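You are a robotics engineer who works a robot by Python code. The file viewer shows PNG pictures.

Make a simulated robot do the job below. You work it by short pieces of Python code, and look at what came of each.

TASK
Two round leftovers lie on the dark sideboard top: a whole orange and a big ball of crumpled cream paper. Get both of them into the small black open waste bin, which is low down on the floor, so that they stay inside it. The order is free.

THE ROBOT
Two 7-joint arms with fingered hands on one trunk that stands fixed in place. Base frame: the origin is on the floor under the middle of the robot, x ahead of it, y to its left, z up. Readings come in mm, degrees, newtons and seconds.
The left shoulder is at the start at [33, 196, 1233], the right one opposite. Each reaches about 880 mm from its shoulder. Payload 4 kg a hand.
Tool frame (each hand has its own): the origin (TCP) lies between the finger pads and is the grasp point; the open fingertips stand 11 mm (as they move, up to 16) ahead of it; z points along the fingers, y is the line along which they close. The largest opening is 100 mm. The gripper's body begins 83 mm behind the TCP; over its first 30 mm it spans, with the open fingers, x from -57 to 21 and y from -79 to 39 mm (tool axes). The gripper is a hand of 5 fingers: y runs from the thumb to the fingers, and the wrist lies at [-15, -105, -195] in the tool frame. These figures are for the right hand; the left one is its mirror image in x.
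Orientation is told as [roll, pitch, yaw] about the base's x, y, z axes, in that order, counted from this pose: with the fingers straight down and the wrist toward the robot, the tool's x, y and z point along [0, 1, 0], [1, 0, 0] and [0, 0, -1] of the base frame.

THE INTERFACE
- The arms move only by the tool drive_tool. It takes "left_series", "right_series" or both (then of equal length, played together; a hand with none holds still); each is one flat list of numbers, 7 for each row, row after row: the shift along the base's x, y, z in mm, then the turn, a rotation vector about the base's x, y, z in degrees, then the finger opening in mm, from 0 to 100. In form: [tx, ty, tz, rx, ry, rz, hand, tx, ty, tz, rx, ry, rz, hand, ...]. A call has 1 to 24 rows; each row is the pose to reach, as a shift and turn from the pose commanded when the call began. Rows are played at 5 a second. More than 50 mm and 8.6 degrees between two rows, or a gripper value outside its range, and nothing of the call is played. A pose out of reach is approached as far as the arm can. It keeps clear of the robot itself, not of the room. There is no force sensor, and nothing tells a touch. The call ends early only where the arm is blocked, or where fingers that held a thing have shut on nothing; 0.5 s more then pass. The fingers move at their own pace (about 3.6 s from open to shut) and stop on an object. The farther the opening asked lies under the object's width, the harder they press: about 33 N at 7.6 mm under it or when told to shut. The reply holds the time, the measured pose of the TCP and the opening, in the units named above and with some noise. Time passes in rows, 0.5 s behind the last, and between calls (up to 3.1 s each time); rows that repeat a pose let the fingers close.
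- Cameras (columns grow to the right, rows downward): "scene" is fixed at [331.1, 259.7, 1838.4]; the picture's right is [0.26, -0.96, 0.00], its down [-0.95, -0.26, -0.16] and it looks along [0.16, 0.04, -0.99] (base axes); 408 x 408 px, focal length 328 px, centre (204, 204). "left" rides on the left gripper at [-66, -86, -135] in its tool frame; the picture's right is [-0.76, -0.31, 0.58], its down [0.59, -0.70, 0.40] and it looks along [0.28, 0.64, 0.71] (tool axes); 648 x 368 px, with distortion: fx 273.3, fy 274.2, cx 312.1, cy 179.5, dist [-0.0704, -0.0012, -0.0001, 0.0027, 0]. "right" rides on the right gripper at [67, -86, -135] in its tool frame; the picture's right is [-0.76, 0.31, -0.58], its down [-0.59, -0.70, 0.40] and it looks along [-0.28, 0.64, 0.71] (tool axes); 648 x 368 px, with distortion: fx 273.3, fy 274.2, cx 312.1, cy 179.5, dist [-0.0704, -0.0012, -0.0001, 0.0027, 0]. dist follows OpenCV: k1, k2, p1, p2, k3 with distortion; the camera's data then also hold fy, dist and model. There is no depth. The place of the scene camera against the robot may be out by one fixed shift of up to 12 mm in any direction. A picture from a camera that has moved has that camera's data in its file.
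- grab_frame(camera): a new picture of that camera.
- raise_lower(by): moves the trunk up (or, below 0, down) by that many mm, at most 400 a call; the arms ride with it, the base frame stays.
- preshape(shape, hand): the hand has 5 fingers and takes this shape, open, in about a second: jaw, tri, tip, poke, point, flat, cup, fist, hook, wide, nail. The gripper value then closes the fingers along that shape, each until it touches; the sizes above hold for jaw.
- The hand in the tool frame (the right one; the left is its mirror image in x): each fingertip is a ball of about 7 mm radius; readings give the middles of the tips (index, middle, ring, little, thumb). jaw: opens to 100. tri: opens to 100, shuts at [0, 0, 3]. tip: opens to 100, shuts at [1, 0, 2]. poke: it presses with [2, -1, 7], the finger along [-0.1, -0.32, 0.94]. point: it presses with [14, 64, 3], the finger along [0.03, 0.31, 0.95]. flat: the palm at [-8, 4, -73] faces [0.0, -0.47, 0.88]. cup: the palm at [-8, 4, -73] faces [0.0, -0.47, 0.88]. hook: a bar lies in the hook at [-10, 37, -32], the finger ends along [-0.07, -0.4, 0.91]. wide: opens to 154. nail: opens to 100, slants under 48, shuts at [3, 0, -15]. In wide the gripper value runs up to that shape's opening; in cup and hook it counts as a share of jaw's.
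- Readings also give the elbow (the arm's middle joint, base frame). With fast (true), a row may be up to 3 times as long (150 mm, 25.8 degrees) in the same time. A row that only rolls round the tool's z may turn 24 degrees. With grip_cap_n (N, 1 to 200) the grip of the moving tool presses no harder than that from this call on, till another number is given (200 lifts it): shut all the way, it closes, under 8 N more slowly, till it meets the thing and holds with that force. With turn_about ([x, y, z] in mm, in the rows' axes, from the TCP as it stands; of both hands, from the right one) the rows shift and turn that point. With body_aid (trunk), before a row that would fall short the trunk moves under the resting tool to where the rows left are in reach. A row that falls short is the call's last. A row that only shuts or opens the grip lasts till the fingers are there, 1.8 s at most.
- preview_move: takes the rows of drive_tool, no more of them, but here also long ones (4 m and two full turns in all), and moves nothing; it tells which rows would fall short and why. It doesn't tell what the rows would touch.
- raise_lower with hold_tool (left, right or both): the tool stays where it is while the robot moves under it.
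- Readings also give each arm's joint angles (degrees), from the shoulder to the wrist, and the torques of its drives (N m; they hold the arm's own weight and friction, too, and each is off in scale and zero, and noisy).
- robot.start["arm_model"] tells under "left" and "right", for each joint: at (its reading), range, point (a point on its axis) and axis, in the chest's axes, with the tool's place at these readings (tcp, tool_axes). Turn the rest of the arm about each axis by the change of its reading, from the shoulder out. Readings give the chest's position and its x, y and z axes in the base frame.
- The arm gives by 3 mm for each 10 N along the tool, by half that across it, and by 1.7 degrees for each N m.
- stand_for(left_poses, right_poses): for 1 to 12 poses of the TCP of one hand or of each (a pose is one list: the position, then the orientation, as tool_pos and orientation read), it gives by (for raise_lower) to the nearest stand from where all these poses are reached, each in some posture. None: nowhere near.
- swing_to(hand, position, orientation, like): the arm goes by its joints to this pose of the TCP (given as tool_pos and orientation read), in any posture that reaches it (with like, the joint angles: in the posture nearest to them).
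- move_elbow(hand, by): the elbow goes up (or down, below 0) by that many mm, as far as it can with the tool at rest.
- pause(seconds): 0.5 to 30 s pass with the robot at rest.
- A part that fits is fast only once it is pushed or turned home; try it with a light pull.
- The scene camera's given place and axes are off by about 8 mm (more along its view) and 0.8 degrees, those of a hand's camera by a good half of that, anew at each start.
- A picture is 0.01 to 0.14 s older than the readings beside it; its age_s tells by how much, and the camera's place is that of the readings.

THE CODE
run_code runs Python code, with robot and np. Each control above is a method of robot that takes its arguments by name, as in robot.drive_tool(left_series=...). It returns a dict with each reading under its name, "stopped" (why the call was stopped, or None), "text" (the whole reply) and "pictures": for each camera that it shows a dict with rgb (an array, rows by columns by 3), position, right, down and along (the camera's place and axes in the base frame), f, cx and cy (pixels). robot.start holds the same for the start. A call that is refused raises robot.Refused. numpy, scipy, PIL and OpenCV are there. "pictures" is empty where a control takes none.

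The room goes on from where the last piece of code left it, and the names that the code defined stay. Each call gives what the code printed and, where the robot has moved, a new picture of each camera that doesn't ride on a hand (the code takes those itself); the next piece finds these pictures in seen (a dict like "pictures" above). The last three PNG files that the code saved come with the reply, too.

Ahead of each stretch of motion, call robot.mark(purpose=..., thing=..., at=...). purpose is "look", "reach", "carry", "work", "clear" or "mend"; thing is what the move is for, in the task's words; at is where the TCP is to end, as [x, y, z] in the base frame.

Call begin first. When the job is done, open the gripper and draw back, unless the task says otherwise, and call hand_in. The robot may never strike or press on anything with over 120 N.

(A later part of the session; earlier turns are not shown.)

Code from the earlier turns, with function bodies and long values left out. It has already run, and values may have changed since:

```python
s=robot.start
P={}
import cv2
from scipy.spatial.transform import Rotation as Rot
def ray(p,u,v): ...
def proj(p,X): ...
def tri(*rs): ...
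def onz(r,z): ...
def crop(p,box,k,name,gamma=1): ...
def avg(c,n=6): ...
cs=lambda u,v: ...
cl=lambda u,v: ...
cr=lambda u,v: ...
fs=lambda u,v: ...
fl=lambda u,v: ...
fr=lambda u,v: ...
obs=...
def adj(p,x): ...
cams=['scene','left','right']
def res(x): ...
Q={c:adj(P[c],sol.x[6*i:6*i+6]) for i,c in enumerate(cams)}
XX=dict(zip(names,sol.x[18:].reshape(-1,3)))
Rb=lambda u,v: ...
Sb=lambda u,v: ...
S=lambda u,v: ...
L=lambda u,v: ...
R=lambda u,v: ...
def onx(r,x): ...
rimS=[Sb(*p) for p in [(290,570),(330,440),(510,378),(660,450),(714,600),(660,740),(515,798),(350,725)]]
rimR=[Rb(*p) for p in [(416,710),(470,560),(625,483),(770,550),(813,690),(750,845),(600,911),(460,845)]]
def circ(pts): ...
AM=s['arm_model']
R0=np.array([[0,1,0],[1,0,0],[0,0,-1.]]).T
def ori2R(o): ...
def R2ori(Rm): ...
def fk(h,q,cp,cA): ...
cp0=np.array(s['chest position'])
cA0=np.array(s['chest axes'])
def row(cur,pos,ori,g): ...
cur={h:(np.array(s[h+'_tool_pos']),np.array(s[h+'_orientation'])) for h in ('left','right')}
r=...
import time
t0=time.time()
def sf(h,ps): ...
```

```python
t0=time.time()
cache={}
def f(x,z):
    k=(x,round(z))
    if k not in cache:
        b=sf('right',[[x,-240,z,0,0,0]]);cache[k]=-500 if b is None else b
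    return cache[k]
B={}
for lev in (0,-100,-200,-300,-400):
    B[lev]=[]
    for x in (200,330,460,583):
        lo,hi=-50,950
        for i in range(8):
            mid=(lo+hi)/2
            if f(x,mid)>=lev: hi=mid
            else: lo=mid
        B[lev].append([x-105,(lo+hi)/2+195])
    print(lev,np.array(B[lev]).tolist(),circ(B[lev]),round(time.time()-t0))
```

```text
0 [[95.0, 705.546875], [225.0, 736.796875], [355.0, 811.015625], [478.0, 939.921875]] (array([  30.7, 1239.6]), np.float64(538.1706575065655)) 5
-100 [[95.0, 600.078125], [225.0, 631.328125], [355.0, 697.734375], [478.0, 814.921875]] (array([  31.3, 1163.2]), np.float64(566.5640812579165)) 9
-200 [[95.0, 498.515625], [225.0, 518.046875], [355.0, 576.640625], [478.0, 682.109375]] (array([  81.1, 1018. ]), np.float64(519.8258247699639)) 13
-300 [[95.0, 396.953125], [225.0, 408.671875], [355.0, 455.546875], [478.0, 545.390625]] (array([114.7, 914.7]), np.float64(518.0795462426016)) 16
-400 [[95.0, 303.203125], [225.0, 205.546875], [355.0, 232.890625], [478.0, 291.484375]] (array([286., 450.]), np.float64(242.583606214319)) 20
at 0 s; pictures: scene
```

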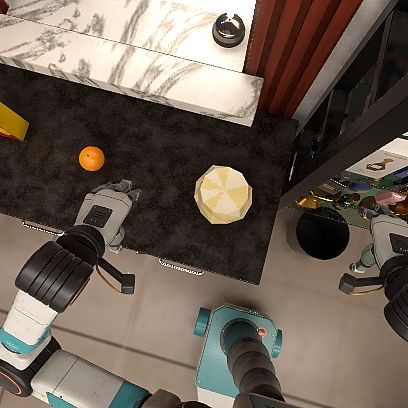

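```python
C=np.mean([XX['s%d'%i] for i in range(1,12)],0);print(C)
az=lambda i:36.0-(i-1)*360/11
def onaz(ob,a):
    o,d=ray(Q[ob[0]],ob[1],ob[2]);a=np.radians(a);n=np.array([-np.sin(a),np.cos(a),0])
    X=o+d*((C-o)@n)/(d@n);return X,np.hypot(*(X-C)[:2]),d@n
V={}
for n,ob,a in [('t9',cl(435,880),az(9)-1),('t10',cl(245,915),az(10)-1),('t11',cl(170,770),az(11)-1),('t5',cr(578,900),az(5)-1),('t4',cr(705,745),az(4)-1),('t3',cr(725,600),az(3)-1),('t7',cl(965,725),az(7)-1),('t6',cl(1090,603),az(6)-1),('u10',cl(280,1000),az(10)+5),('u10s',cs(110,490),az(10)+5),('t10s',cs(110,490),az(10)-1),('t1',cs(335,120),az(1)-1),('u1',cs(335,120),az(1)+5)]:
    X,r,c=onaz(ob,a);V[n]=X;print(n,X,round(r,1),round(c,2))
print(tri(ray(Q['scene'],*cs(110,490)[1:]),ray(Q['left'],*cl(280,1000)[1:])))
from scipy.spatial import ConvexHull
pts=[XX[n] for n in XX if n[0] in 'stu']+[V[n] for n in ('t4','t5','t3','t11','t1')]+[[C[0]+80*np.cos(np.radians(az(i)+5)),C[1]+80*np.sin(np.radians(az(i)+5)),918] for i in (1,2,3)]
H=ConvexHull(pts).equations
def rad(a,z):
    d=np.array([np.cos(np.radians(a)),np.sin(np.radians(a)),0]);o=np.r_[C[:2],z]
    den=H[:,:3]@d;t=np.where(den>1e-6,-(H[:,:3]@o+H[:,3])/np.maximum(den,1e-6),1e9);i=t.argmin();return round(t[i],1),round(np.degrees(np.arcsin(H[i,2])))
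for y in range(-50,100,10): print(y,'fingers',*rad(y,985),'thumb',*rad(y+180,985))
```

```text
[ 507.2  256.  1013.7]
t9 [461.  305.3 975.9] 67.6 -0.24
t10 [493.7 329.5 941.5] 74.7 -0.45
t11 [534.3 322.3 932.8] 71.6 -0.52
t5 [499.9 185.5 949.4] 70.9 0.3
t4 [538.9 193.3 948. ] 70.3 0.52
t3 [572.2 217.8 937.2] 75.4 0.55
t7 [435.9 231.9 969.8] 75.3 0.4
t6 [456.1 192.  934.3] 81.9 0.51
u10 [484.4 333.2 923.2] 80.5 -0.41
u10s [484.3 333.7 947.1] 81.0 -0.18
t10s [492.1 337.8 900.4] 83.1 -0.18
t1 [577.7 305.4 965.6] 86.1 -0.11
u1 [ 559.8  301.7 1030. ] 69.6 -0.13
(array([488.6, 334.6, 916.6]), [1.9, 1.9])
-50 fingers 68.2 15 thumb 66.6 7
-40 fingers 68.5 15 thumb 65.4 7
-30 fingers 67.9 10 thumb 65.9 12
-20 fingers 66.1 11 thumb 66.9 12
-10 fingers 65.7 11 thumb 69.3 14
0 fingers 66.6 9 thumb 68.5 14
10 fingers 68.4 10 thumb 69.7 17
20 fingers 71.6 10 thumb 71.3 15
30 fingers 74.9 25 thumb 68.0 12
40 fingers 75.2 24 thumb 66.5 12
50 fingers 72.4 14 thumb 67.1 12
60 fingers 70.3 14 thumb 66.5 14
70 fingers 70.5 14 thumb 66.2 14
80 fingers 68.4 15 thumb 67.5 13
90 fingers 68.1 15 thumb 68.9 15
at 0 s; pictures: none, as the robot has not moved
```

```python
from scipy.interpolate import BSpline
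from scipy.spatial.transform import Slerp
cmd={'left':[np.array([366.1,421.2,1201.4]),np.zeros(3),100.],'right':[np.array([450.,-26.8,1184.6]),np.zeros(3),100.]}
def prof(n,a=.3):
    t=np.linspace(0,1,1001);v=np.minimum(1,np.minimum(t,1-t)/a);v=np.sin(v*np.pi/2)
    c=np.cumsum(v);c/=c[-1];return np.interp(np.arange(1,n+1)/n,t,c)
def path(h,ctrl,ori=None,g=None,n=10,gwin=(0,0),owin=(0,1),a=.3):
    p0,o0,g0=cmd[h];ori=o0 if ori is None else np.array(ori,float);g=g0 if g is None else g
    c=np.array([p0]+[np.array(x,float) for x in ctrl]);k=min(2,len(c)-1)
    kn=np.r_[np.zeros(k),np.linspace(0,1,len(c)-k+1),np.ones(k)]
    X=BSpline(kn,c,k)(np.linspace(0,1,600));l=np.r_[0,np.cumsum(np.linalg.norm(np.diff(X,axis=0),axis=1)+1e-9)];l/=l[-1]
    u=prof(n,a);Xs=np.stack([np.interp(u,l,X[:,i]) for i in range(3)],1)
    rv=Rot.from_matrix(ori2R(ori)@ori2R(o0).T).as_rotvec(degrees=True)
    w=np.clip((u-owin[0])/(owin[1]-owin[0]),0,1);gw=np.clip((u-gwin[0])/max(gwin[1]-gwin[0],1e-9),0,1)
    return np.c_[Xs-p0,np.outer(w,rv),g0+(g-g0)*gw]
def show(r):
    global last;last=r
    print('stopped:',r['stopped'],'t',r.get('t'))
    for h in ('left','right'):
        print(h,r[h+'_tool_pos'],r[h+'_orientation'],'gap',r[h+'_finger_gap'],'elbow',r[h+'_elbow'],'\n  q',r[h+'_joint angles'],'tau',r[h+'_joint torques'],'\n  tips',r[h+'_fingertips'])
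    print('chest',r['chest position'],r['chest axes'][0],r['trunk travel left (down, up)'])
def go(check=True,cap=None,**rows):
    kw={h+'_series':[float(x) for x in np.ravel(v)] for h,v in rows.items()}
    if check:
        pv=robot.preview_move(**kw)
        if 'short' in pv['text']: raise RuntimeError(pv['text'])
    if cap: kw['grip_cap_n']=cap
    r=robot.drive_tool(**kw)
    for h,v in rows.items():
        e=np.array(v)[-1]
        cmd[h]=[cmd[h][0]+e[:3],R2ori(Rot.from_rotvec(e[3:6],degrees=True).as_matrix()@ori2R(cmd[h][1])),e[6]]
    show(r)
    if r['stopped']: raise RuntimeError(r['text'])
    return r
def snap(c,name=None,k=2):
    p=avg(c,3)
    if name: crop(p,(0,0,p['rgb'].shape[1],p['rgb'].shape[0]),k,name)
    return p
robot.mark(purpose='reach',thing='ball of crumpled cream paper (right hand) and orange (left hand)',at=[507,261,970])
r=robot.preshape(shape='wide',hand='right');show(r);cmd['right'][2]=154.
rr=path('right',[[450,150,1150],[507,261,1110],[507,261,1040]],[0,0,5],n=12)
ll=path('left',[[470,600,1150],[521,657,1060],[521,657,985]],[0,0,15],n=12)
try:
    go(left=ll,right=rr)
except robot.Refused as e: print('refused',e)
P1={c:snap(c,c+'.png',3 if c=='scene' else 2) for c in cams}
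```

```text
stopped: None t 0.9
left [366.2, 421.0, 1201.6] [0.0, 0.1, -0.1] gap 99.6 elbow [57.3, 535.0, 1171.8] 
  q [4.1, 76.4, 42.0, 122.9, 83.8, -100.8, 23.8] tau [4.68, 14.9, 6.9, -0.62, -0.4, 0.74, -0.1] 
  tips [[-5.2, 54.2, 0.5], [11.0, 57.1, 3.6], [27.8, 57.7, 0.2], [42.4, 53.0, -20.9], [0.7, -58.6, 2.5]]
right [450.2, -26.8, 1184.8] [-0.1, 0.0, 0.0] gap 153.2 elbow [349.5, -324.9, 1234.2] 
  q [89.7, 26.2, -59.3, 121.2, 62.8, -115.2, 79.1] tau [17.22, 0.31, 6.94, -1.18, -0.66, 0.4, 0.12] 
  tips [[6.3, 82.2, -20.0], [-10.5, 83.7, -16.0], [-28.4, 82.9, -17.4], [-46.6, 74.3, -40.2], [-0.5, -84.7, -13.0]]
chest [12.8, 0.4, 1232.9] [0.999, 0.0, -0.044] [-431.0, 316.0]
stopped: None t 4.4
left [522.9, 657.2, 985.1] [0.1, 0.0, 14.6] gap 99.6 elbow [141.7, 521.6, 1283.1] 
  q [-49.7, 107.8, 23.4, 64.0, 119.5, -31.9, -8.1] tau [10.33, 11.81, 7.38, -2.92, -0.07, 0.7, -0.09] 
  tips [[-5.2, 54.2, 0.5], [11.0, 57.1, 3.6], [27.8, 57.7, 0.2], [43.6, 53.7, -21.0], [0.7, -58.6, 2.5]]
right [509.1, 260.4, 1040.8] [-0.1, 0.1, 5.0] gap 153.1 elbow [357.4, -78.7, 1251.3] 
  q [95.9, -14.9, -93.6, 72.0, 57.7, -82.4, 85.2] tau [19.05, 1.22, 7.57, -0.92, -0.65, 0.25, 0.11] 
  tips [[6.3, 82.2, -20.0], [-10.5, 83.7, -16.0], [-28.3, 85.0, -19.5], [-47.4, 76.4, -41.9], [-0.6, -85.5, -14.3]]
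chest [13.2, -1.0, 1233.6] [0.999, 0.0001, -0.0437] [-431.0, 316.0]
at 4 s; pictures: scene, scene.png, left.png, right.png
```

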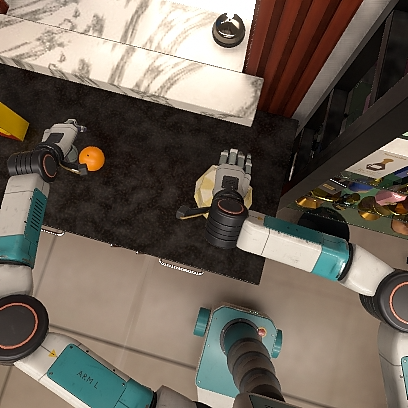

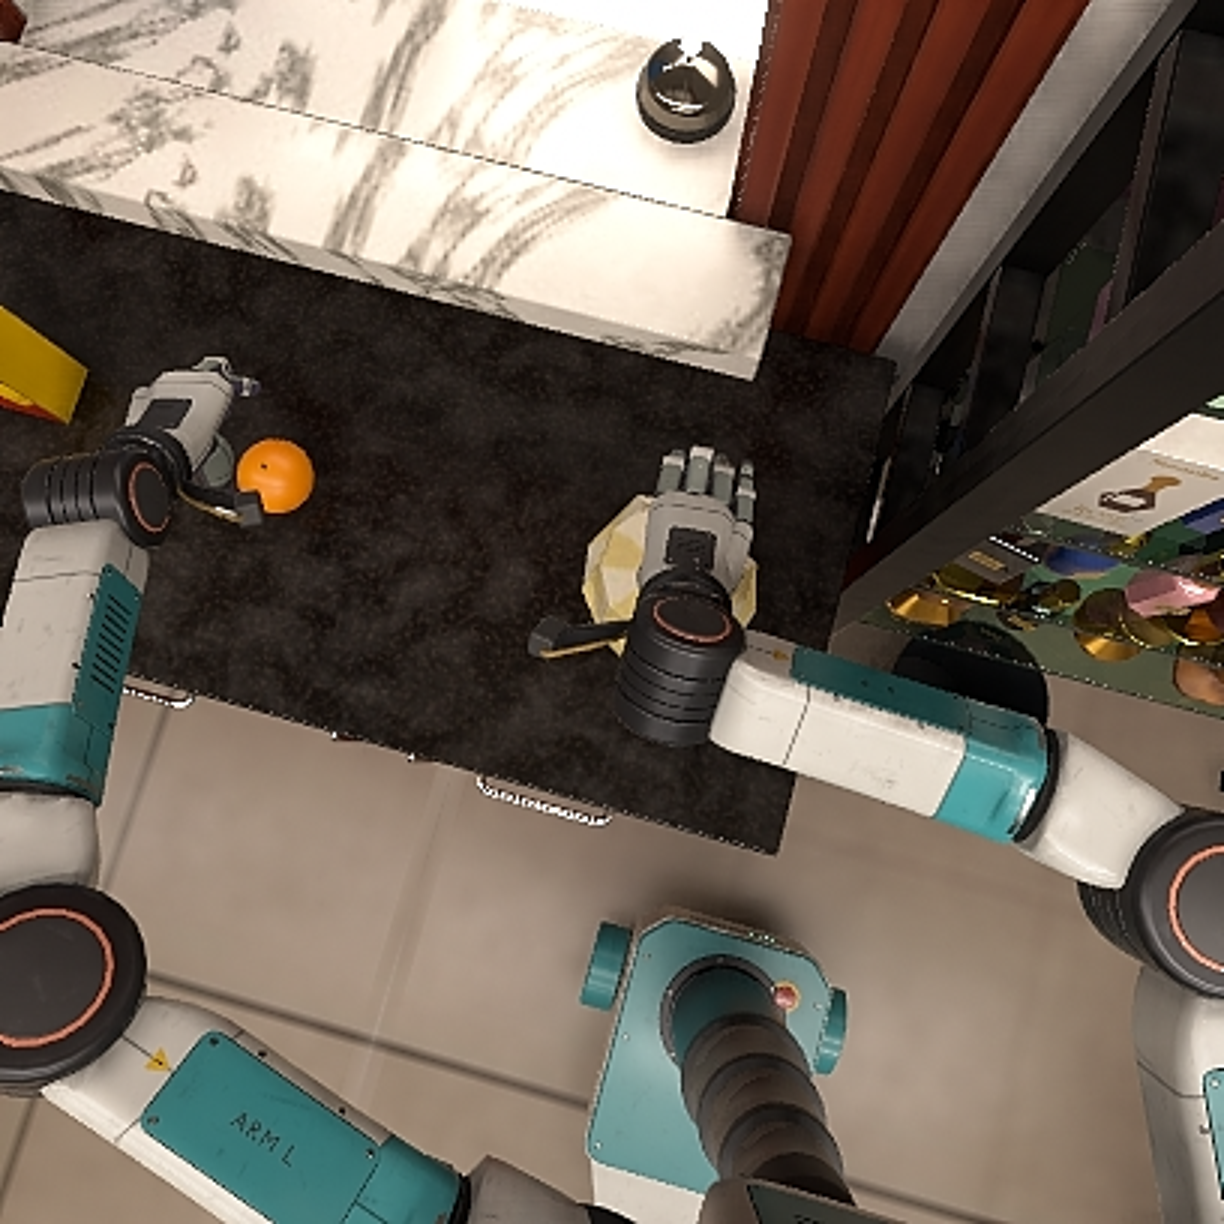

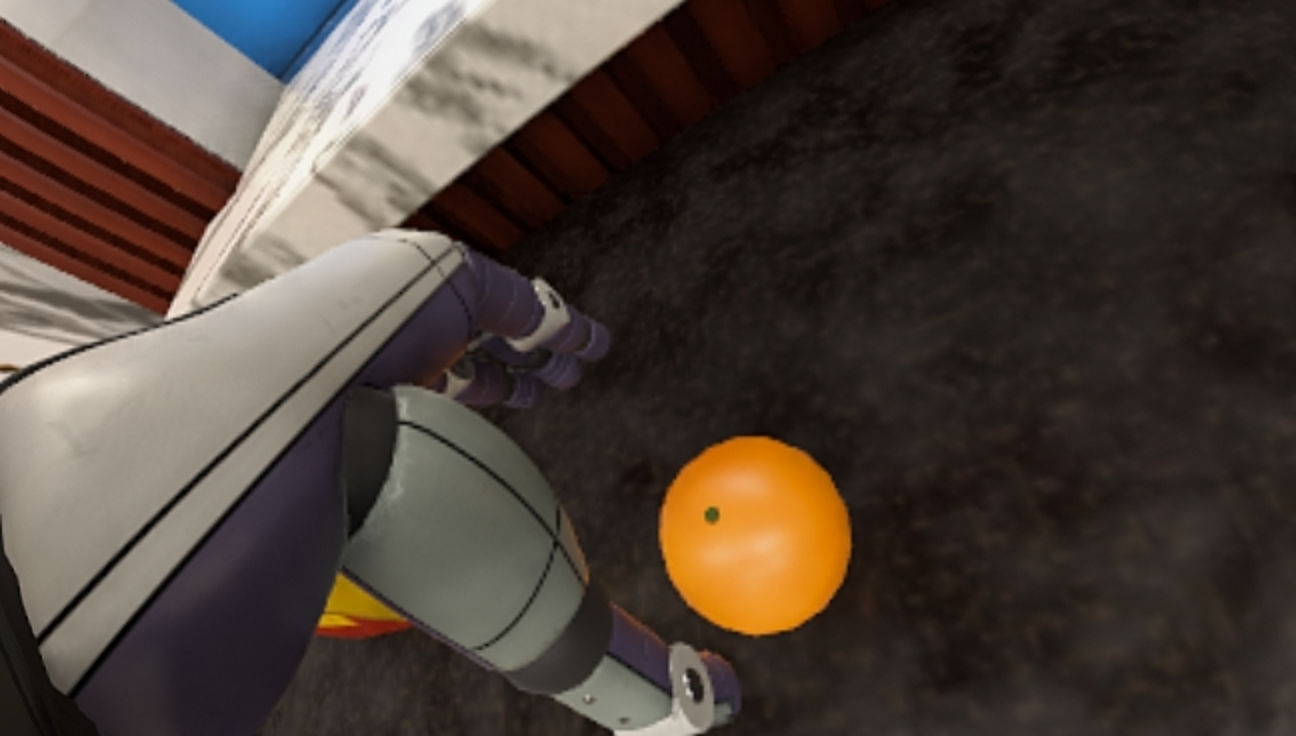

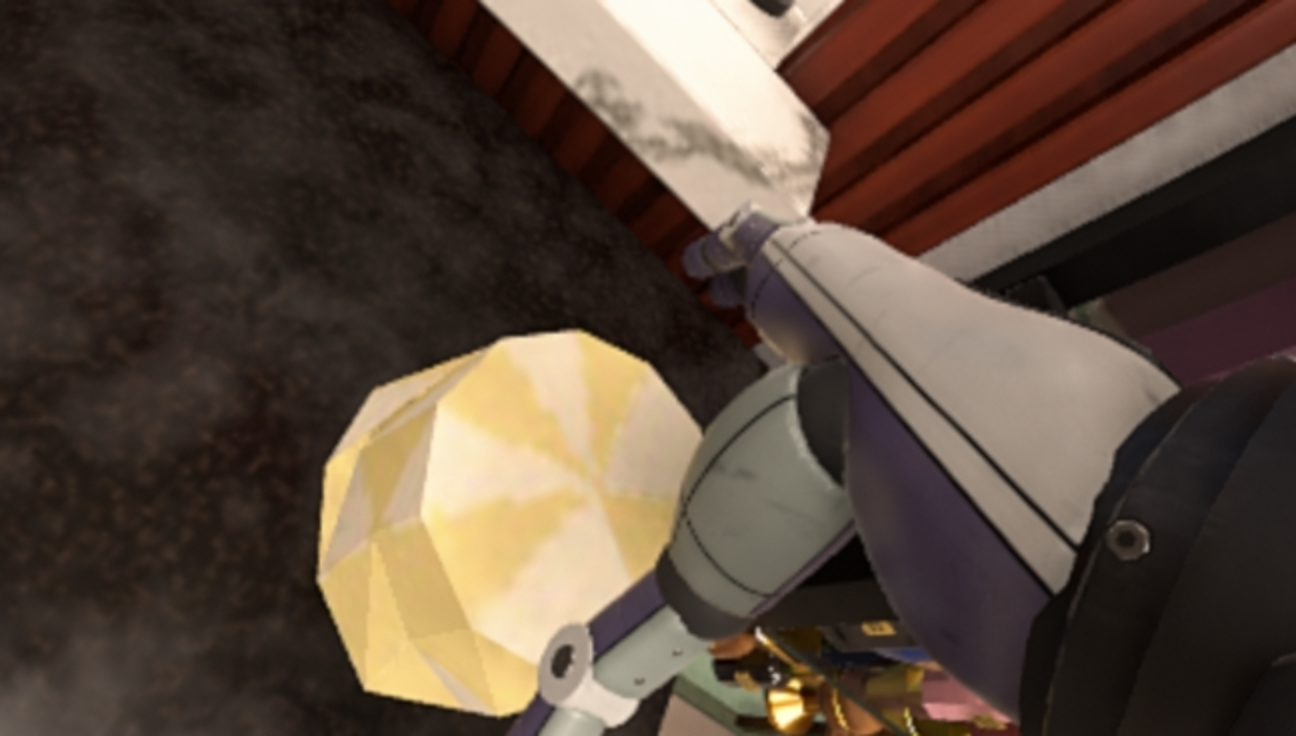

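```python
def axes(p): return np.array([p['right'],p['down'],p['along']]).T
def corr(c,p):
    A0=axes(P[c]);A=axes(p);q=dict(p)
    q['position']=p['position']+A@A0.T@(Q[c]['position']-P[c]['position'])
    An=A@A0.T@axes(Q[c]);q['right'],q['down'],q['along']=An.T;return q
Q1={c:corr(c,P1[c]) for c in cams}
for n,(u,v) in {'c':(595,482),'s9':(421,518),'s10':(437,402),'s11':(500,340),'s1':(580,330),'s2':(652,367),'s8':(472,627),'u8':(364,689),'u9':(317,580),'u10':(325,467),'u11':(375,388)}.items():
    o=fr(u,v)[1:]
    print(n,XX[n],onz(ray(Q1['right'],*o),XX[n][2]),onz(ray(P1['right'],*o),XX[n][2]),tri(ray(Q1['right'],*o),*[ray(Q[c],a,b) for c,a,b in obs[n]]))
def orange_fit(p,box=None):
    hsv=cv2.cvtColor(p['rgb'],cv2.COLOR_RGB2HSV)
    m=((hsv[...,0]>5)&(hsv[...,0]<22)&(hsv[...,1]>120)&(hsv[...,2]>120)).astype(np.uint8)
    if box:
        mm=np.zeros_like(m);mm[box[1]:box[3],box[0]:box[2]]=1;m*=mm
    c=max(cv2.findContours(m,cv2.RETR_EXTERNAL,cv2.CHAIN_APPROX_NONE)[0],key=cv2.contourArea)[:,0]
    D=np.array([ray(p,*map(float,x))[1] for x in c]);w=np.linalg.lstsq(D,np.ones(len(D)),rcond=None)[0]
    return (p['position'],w/np.linalg.norm(w)),np.arccos(1/np.linalg.norm(w))+.5/p['f']
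rs,as_=orange_fit(Q['scene'],(70,140,110,176))
for p in (Q1['left'],P1['left']):
    rl,al=orange_fit(p,(320,200,440,330));X,e=tri(rs,rl);print(X,e,np.linalg.norm(X-rl[0])*np.sin(al),np.linalg.norm(X-rs[0])*np.sin(as_),onz(rl,902))
    print('stem',tri(S(264,466),ray(p,*fl(712,515)[1:])))
for h in ('left','right'):
    tips=np.array(last[h+'_fingertips'])@ori2R(last[h+'_orientation']).T+last[h+'_tool_pos']
    print(h,proj(P1[h],tips)*2+.5,proj(Q1[h],tips)*2+.5)
```

```text
c [ 507.9  256.3 1015.8] [ 508.2  251.7 1015.8] [ 514.1  256.1 1015.8] (array([ 506.7,  255.4, 1018.1]), [2.6, 1.6, 1.5, 0.7])
s9 [ 463.4  299.9 1013.6] [ 462.3  294.9 1013.6] [ 469.6  297.9 1013.6] (array([ 462. ,  298.7, 1016.9]), [3.4, 2.0, 1.8])
s10 [ 494.4  316.9 1014.2] [ 494.7  312.9 1014.2] [ 501.1  315.5 1014.2] (array([ 494.2,  315.4, 1014.7]), [2.5, 0.9, 1.6])
s11 [ 530.5  314.9 1012.9] [ 530.8  309.9 1012.9] [ 536.3  312.6 1012.9] (array([ 529.6,  313.1, 1014.6]), [3.1, 0.8, 2.2, 0.3])
s1 [ 557.4  293.8 1014. ] [ 560.2  287.6 1014. ] [ 564.8  290.9 1014. ] (array([ 556.1,  292. , 1016.9]), [3.9, 1.9, 2.3, 0.8])
s2 [ 569.5  258.7 1014.4] [ 572.   251.9 1014.4] [ 576.1  256.3 1014.4] (array([ 567.7,  257.3, 1017.7]), [3.8, 2.1, 2.3, 0.8])
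s8 [ 446.4  269.9 1014.2] [ 445.6  264.6 1014.2] [ 453.3  268.4 1014.2] (array([ 444.5,  269.3, 1020.1]), [2.7, 1.2, 2.3])
u8 [424.1 268.4 926.5] [423.3 262.  926.5] [431.9 265.9 926.5] (array([422.6, 267.3, 934.2]), [3.6, 1.0, 2.9])
u9 [451.3 306.3 909.1] [448.3 300.8 909.1] [456.5 304.  909.1] (array([449. , 304.7, 915.2]), [3.8, 1.9, 2.4])
u10 [480.8 331.2 965.6] [471.5 327.2 965.6] [479.  329.7 965.6] (array([477. , 330.1, 967.9]), [6.6, 4.1, 2.5])
u11 [530.8 342.4 912.6] [531.4 337.3 912.6] [538.2 340.1 912.6] (array([531.5, 340.6, 911.2]), [3.3, 1.4, 2.0])
[522.  666.1 883.9] [3.0, 3.0] 41.243804491186324 37.06375307940975 [515.5 656.1 902. ]
stem (array([527.8, 675.1, 898.4]), [1.2, 1.2])
[519.2 661.  893.4] [4.2, 4.2] 40.40491531903733 36.67509151203868 [514.3 653.8 902. ]
stem (array([528.7, 676.3, 893.3]), [2.1, 2.1])
left [[593.4 335. ]
 [565.6 358.4]
 [528.9 379. ]
 [461.7 389.8]
 [701.6 655.8]] [[595.7 330.2]
 [567.1 354.2]
 [529.4 375.1]
 [460.1 385.9]
 [705.1 664.8]]
right [[706.6 264.4]
 [730.9 294.7]
 [768.8 316.3]
 [845.7 335.5]
 [534.1 796. ]] [[700.7 254.8]
 [724.  284.4]
 [760.4 305.4]
 [833.6 323.3]
 [535.1 743.8]]
at 4 s; pictures: none, as the robot has not moved
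```

```python
robot.mark(purpose='reach',thing='ball of crumpled cream paper (right hand) and orange (left hand)',at=[504,259,972])
rr=path('right',[[503.6,259.2,1015],[503.6,259.2,972]],[0,-4,5],n=6,owin=(0,.6))
ll=path('left',[[512,647.5,965],[512,647.5,904]],n=6)
go(left=ll,right=rr)
P2={c:snap(c,c+'.png',3 if c=='scene' else 2) for c in cams}
rl,al=orange_fit(P2['left'],(250,150,440,330));print(rl,al)
```

```text
stopped: None t 6.8
left [511.4, 648.2, 903.8] [0.1, 0.0, 14.6] gap 99.6 elbow [155.9, 516.8, 1255.2] 
  q [-65.1, 108.3, 28.0, 63.9, 125.5, -21.2, -11.5] tau [10.49, 7.43, 6.89, -3.23, -0.06, 0.77, -0.1] 
  tips [[-5.2, 54.2, 0.5], [11.0, 57.1, 3.6], [27.8, 57.7, 0.2], [43.6, 53.7, -21.0], [0.7, -58.6, 2.5]]
right [504.9, 259.6, 979.0] [0.3, -4.1, 5.0] gap 154.2 elbow [352.1, -83.2, 1183.0] 
  q [83.0, -14.2, -91.4, 74.9, 39.8, -84.9, 86.8] tau [11.92, -1.25, 3.64, 0.55, 0.74, 0.14, 0.03] 
  tips [[4.8, 82.8, -20.8], [-10.5, 83.7, -16.0], [-26.6, 84.2, -20.3], [-47.4, 76.4, -41.9], [-0.6, -85.5, -14.3]]
chest [12.6, 0.5, 1233.6] [0.9991, 0.0001, -0.0435] [-431.0, 316.0]
(array([ 446.2,  561.8, 1037.7]), array([ 0.4,  0.5, -0.8])) 0.18931497338497752
at 7 s; pictures: scene, scene.png, left.png, right.png
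```

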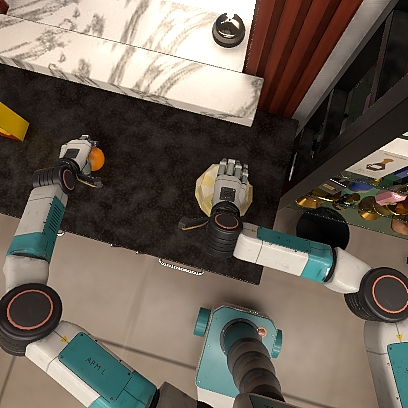

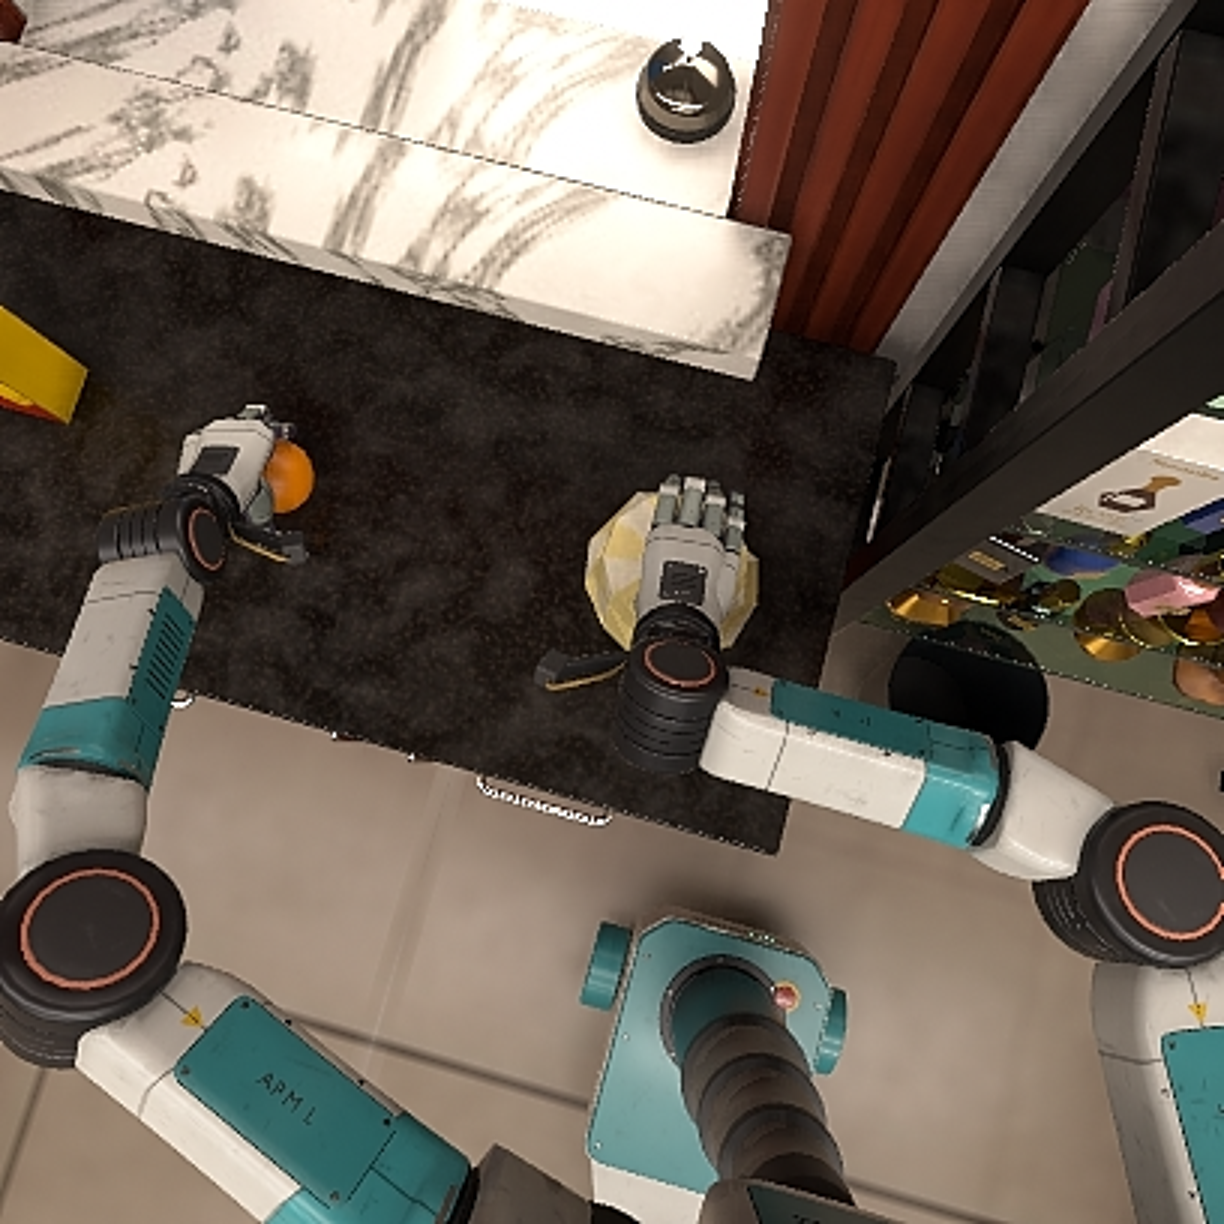

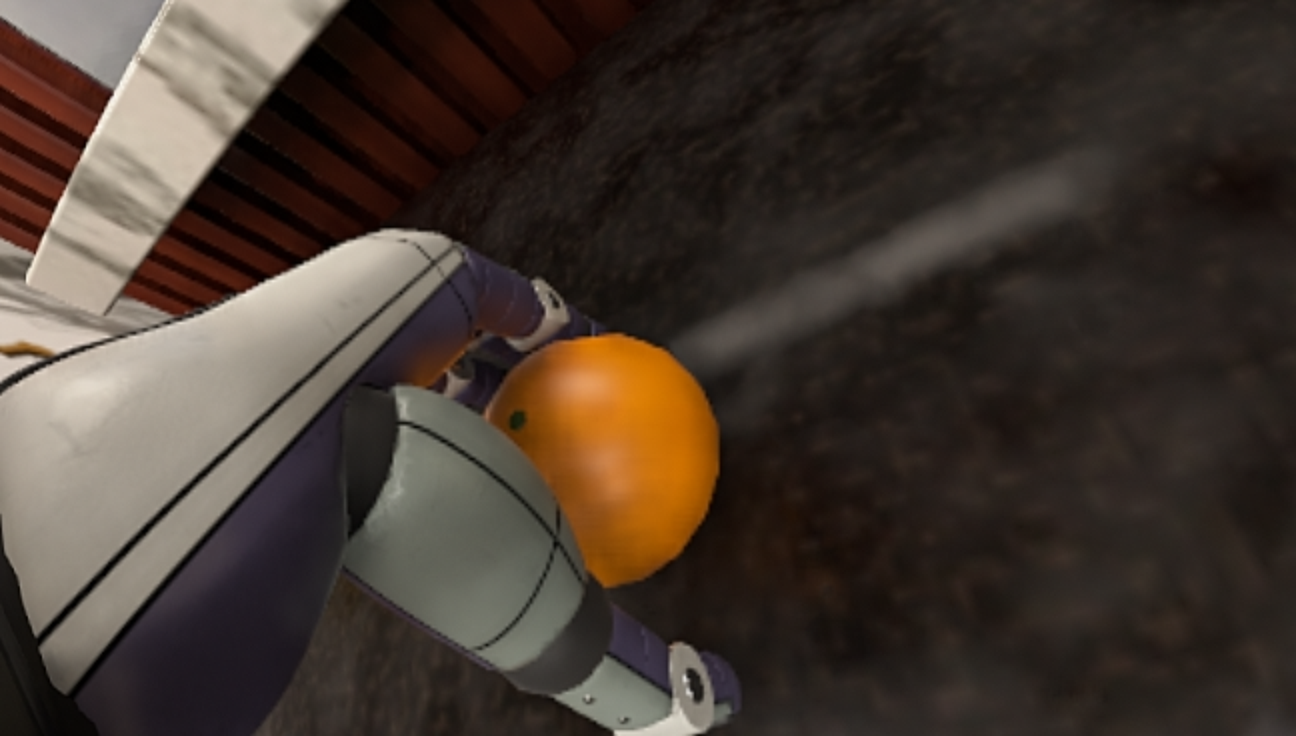

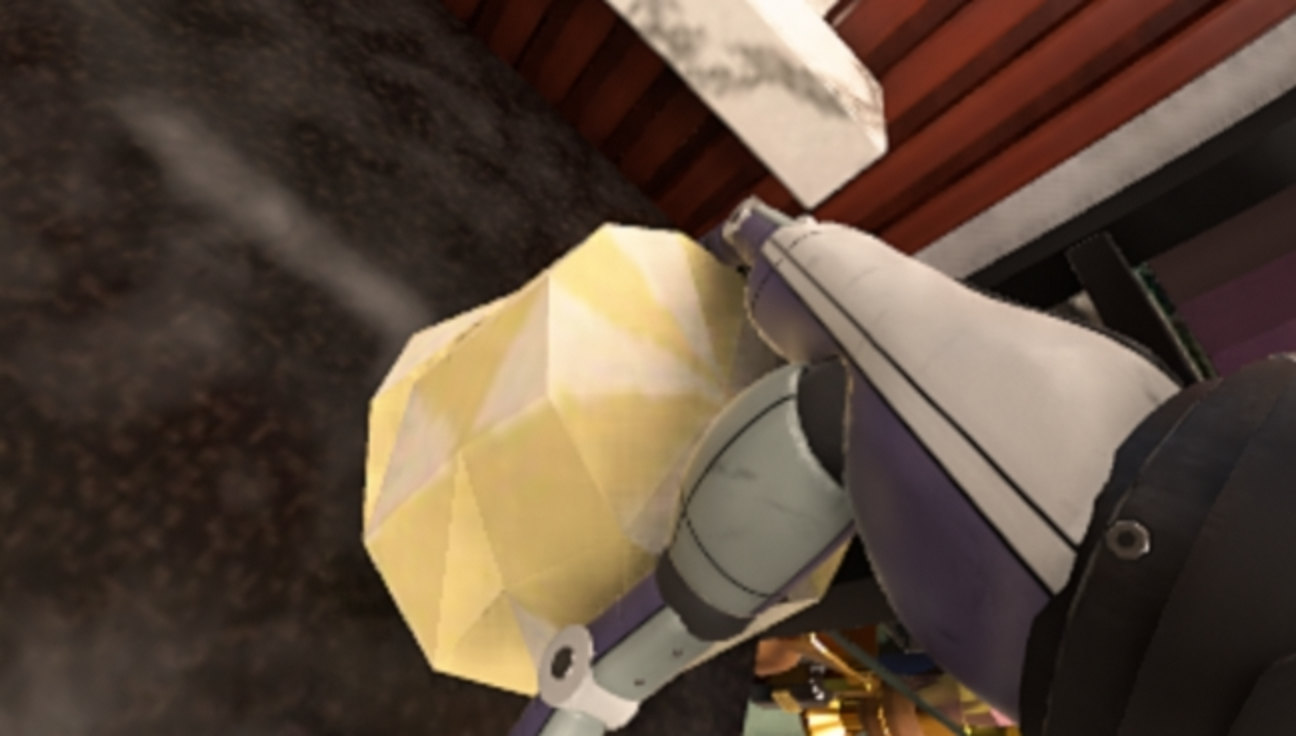

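```python
def intool(h,X,r=None):
    r=r or last;return ori2R(r[h+'_orientation']).T@(np.array(X)-r[h+'_tool_pos'])
def cone(p,pts):
    D=np.array([ray(p,*fl(*x)[1:])[1] for x in pts]);w=np.linalg.lstsq(D,np.ones(len(D)),rcond=None)[0]
    return (p['position'],w/np.linalg.norm(w)),np.arccos(1/np.linalg.norm(w))
Q2={c:corr(c,P2[c]) for c in cams}
for A,Bp in ((P1,P2),(Q1,Q2)):
    r2,a2=cone(Bp['left'],[(487,408),(520,360),(612,333),(680,360),(719,440),(684,552),(610,587)])
    r1,a1=orange_fit(A['left'],(320,200,440,330))
    X,e=tri(r1,r2);print('orange',X,e,intool('left',X),np.linalg.norm(X-r2[0])*np.sin(a2),np.linalg.norm(X-r1[0])*np.sin(a1))
    print('stem',tri(ray(A['left'],*fl(712,515)[1:]),ray(Bp['left'],*fl(518,420)[1:])))
    for n,(u,v) in {'c':(730,390),'s9':(550,394),'s10':(548,271),'s11':(607,224),'s1':(682,232),'s8':(628,535)}.items():
        X=onz(ray(Bp['right'],*fr(u,v)[1:]),1016);print(n,X,intool('right',X))
```

```text
orange [509.4 646.2 921.2] [0.4, 0.4] [ -1.4  -2.5 -17.4] 34.66071018406288 35.15495589433835
stem (array([509.5, 646.6, 952.9]), [0.1, 0.1])
c [ 522.2  254.2 1016. ] [ -6.7  19.4 -35.7]
s9 [ 478.2  298.5 1016. ] [ 41.3 -20.5 -38.3]
s10 [ 507.8  315.9 1016. ] [ 56.1  10.5 -36.1]
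s11 [ 540.9  311.9 1016. ] [ 49.1  42.9 -33.8]
s1 [ 568.3  290.7 1016. ] [ 25.6  68.4 -32.1]
s8 [ 462.4  268.3 1016. ] [ 12.6 -38.8 -39.8]
orange [512.  650.3 916.1] [0.4, 0.4] [  1.9   1.1 -12.3] 34.90680750922981 35.290730084282295
stem (array([512.1, 650.4, 948.1]), [0.2, 0.2])
c [ 518.5  249.2 1016. ] [-11.4  15.3 -36.1]
s9 [ 472.4  295.7 1016. ] [ 39.  -26.5 -38.8]
s10 [ 503.2  313.7 1016. ] [ 54.3   5.7 -36.4]
s11 [ 537.6  309.4 1016. ] [ 47.   39.5 -34. ]
s1 [ 566.4  287.2 1016. ] [ 22.4  66.2 -32.2]
s8 [ 456.   264.1 1016. ] [  8.9 -45.6 -40.3]
at 7 s; pictures: none, as the robot has not moved
```

```python
robot.mark(purpose='reach',thing='ball of crumpled cream paper (right hand) and orange (left hand)',at=[504,259,976])
ll=[[1,-3,6,0,0,0,85],[1,-3,6,0,0,0,0]]
rr=[[0,0,3.5,0,0,0,154],[0,0,3.5,0,0,0,0]]
go(left=ll,right=rr,cap=16)
P3={c:snap(c,c+'.png' if c!='scene' else None,2) for c in cams}
```

```text
stopped: None t 9.1
left [512.1, 645.8, 911.1] [0.1, 0.0, 14.6] gap 63.2 elbow [152.0, 517.8, 1257.9] 
  q [-62.8, 108.3, 26.4, 64.9, 123.8, -21.6, -9.6] tau [9.94, 9.34, 7.64, -3.7, 0.02, 0.98, -0.17] 
  tips [[-6.2, 42.6, 3.3], [11.3, 37.9, 3.4], [26.8, 38.1, -0.1], [42.9, 39.0, -13.9], [-1.2, -36.1, 3.1]]
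right [503.5, 259.8, 980.3] [0.2, -4.2, 5.0] gap 150.3 elbow [355.6, -84.4, 1182.9] 
  q [83.1, -14.1, -91.4, 75.4, 39.7, -85.2, 87.0] tau [15.42, -0.69, 5.4, -0.11, -0.06, 0.24, 0.06] 
  tips [[7.0, 80.3, -18.8], [-10.9, 81.6, -14.0], [-27.4, 82.3, -16.5], [-44.0, 70.3, -35.6], [-0.8, -82.8, -13.0]]
chest [12.6, 0.7, 1233.5] [0.9991, 0.0001, -0.0435] [-431.0, 316.0]
at 9 s; pictures: scene, left.png, right.png
```

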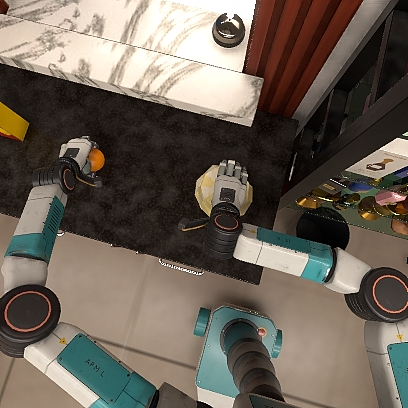

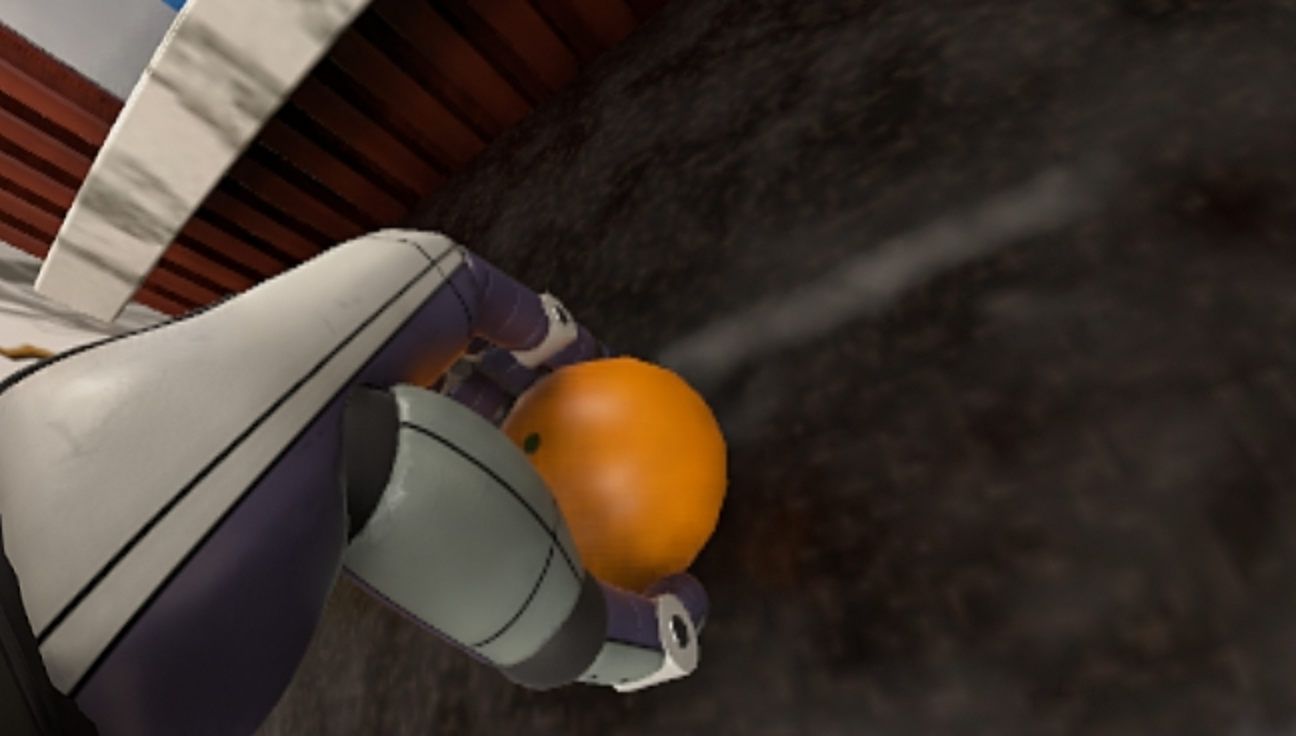

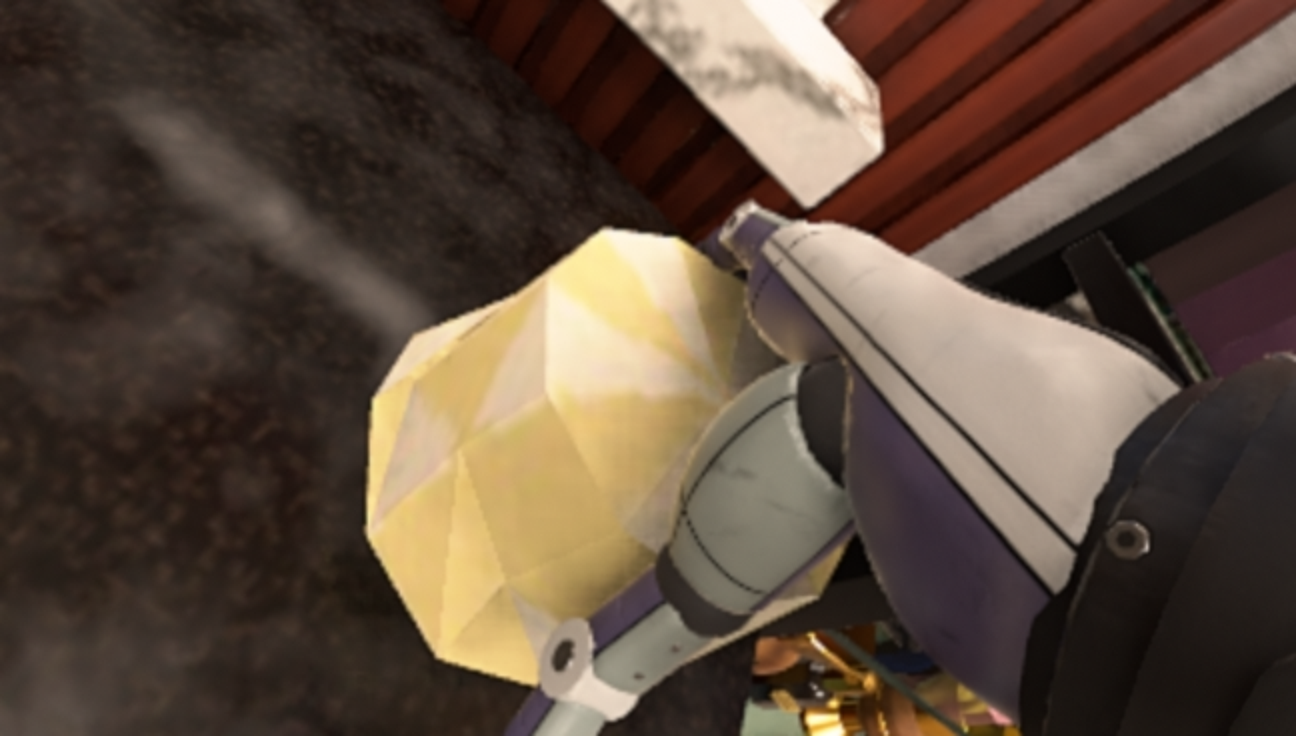

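```python
zset=cmd['left'][0][2]
robot.mark(purpose='carry',thing='ball of crumpled cream paper (right hand) and orange (left hand)',at=[500,250,1020])
rr=path('right',[[503.6,259.2,1005],[500,250,1020]],n=5)
ll=path('left',[[513,644.5,940],[510,635,955]],n=5)
go(left=ll,right=rr)
P4={c:snap(c,c+'.png',3 if c=='scene' else 2) for c in cams}
```

```text
stopped: stopped in row 5 (right hand): the held thing left the tool; the commanded pose is now the measured one t 10.5
left [510.3, 636.7, 954.0] [0.1, 0.0, 14.6] gap 60.2 elbow [135.3, 521.9, 1286.6] 
  q [-45.5, 107.9, 14.1, 71.1, 116.3, -24.9, -1.7] tau [10.08, 13.34, 8.66, -3.85, 0.0, 0.91, -0.13] 
  tips [[-5.6, 40.9, 3.0], [11.9, 38.2, 3.7], [26.7, 35.3, -0.1], [43.0, 36.4, -14.8], [0.3, -36.0, 2.3]]
right [499.3, 251.9, 1017.8] [0.1, -3.7, 5.0] gap 134.9 elbow [360.4, -90.4, 1195.6] 
  q [86.1, -12.5, -87.9, 78.9, 42.5, -88.9, 85.7] tau [18.16, -1.49, 7.63, -0.03, -0.72, 0.3, 0.07] 
  tips [[5.4, 71.8, -10.5], [-11.4, 73.4, -7.2], [-27.4, 74.0, -10.7], [-44.6, 64.8, -29.0], [0.2, -74.8, -5.1]]
chest [14.1, 1.4, 1233.5] [0.999, 0.0001, -0.0442] [-431.0, 316.0]
Traceback (most recent call last):
  File "code15", line 6, in <module>
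    go(left=ll,right=rr)
    ~~^^^^^^^^^^^^^^^^^^
  File "code10", line 34, in go
    if r['stopped']: raise RuntimeError(r['text'])
                     ^^^^^^^^^^^^^^^^^^^^^^^^^^^^^
RuntimeError: t: 10.5
left_tool_pos: [510.3, 636.7, 954.0]
left_orientation: [0.1, 0.0, 14.6]
left_finger_gap: 60.2
left_shape: jaw
left_fingertips: [[-5.6, 40.9, 3.0], [11.9, 38.2, 3.7], [26.7, 35.3, -0.1], [43.0, 36.4, -14.8], [0.3, -36.0, 2.3]]
left_joint angles: [-45.5, 107.9, 14.1, 71.1, 116.3, -24.9, -1.7]
left_joint torques: [10.08, 13.34, 8.66, -3.85, 0.0, 0.91, -0.13]
left_elbow: [135.3, 521.9, 1286.6]
right_tool_pos: [499.3, 251.9, 1017.8]
right_orientation: [0.1, -3.7, 5.0]
right_finger_gap: 134.9
right_shape: wide
right_fingertips: [[5.4, 71.8, -10.5], [-11.4, 73.4, -7.2], [-27.4, 74.0, -10.7], [-44.6, 64.8, -29.0], [0.2, -74.8, -5.1]]
right_joint angles: [86.1, -12.5, -87.9, 78.9, 42.5, -88.9, 85.7]
right_joint torques: [18.16, -1.49, 7.63, -0.03, -0.72, 0.3, 0.07]
right_elbow: [360.4, -90.4, 1195.6]
left joints allow a turn about the tool's z of: [30.0, 0.0]
right joints allow a turn about the tool's z of: [30.0, -120.0]
trunk travel left (down, up): [-431.0, 316.0]
chest position: [14.1, 1.4, 1233.5]
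chest axes: [[0.999, 0.0001, -0.0442], [-0.0001, 1.0, -0.0006], [0.0442, 0.0006, 0.999]]
stopped in row 5 (right hand): the held thing left the tool; the commanded pose is now the measured one
at 11 s; pictures: scene
```

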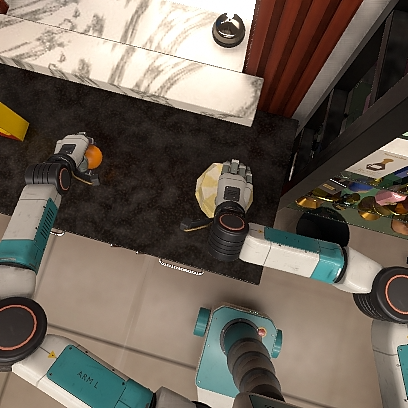

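```python
P4={c:snap(c,c+'.png',3 if c=='scene' else 2) for c in cams}
r=robot.grab_frame(camera='right');print(r.keys(),r['pictures']['right']['position'])
```

```text
dict_keys(['stopped', 'text', 'taken', 'pictures']) [ 399.8  310.5 1148.9]
at 12 s; pictures: scene.png, left.png, right.png
```

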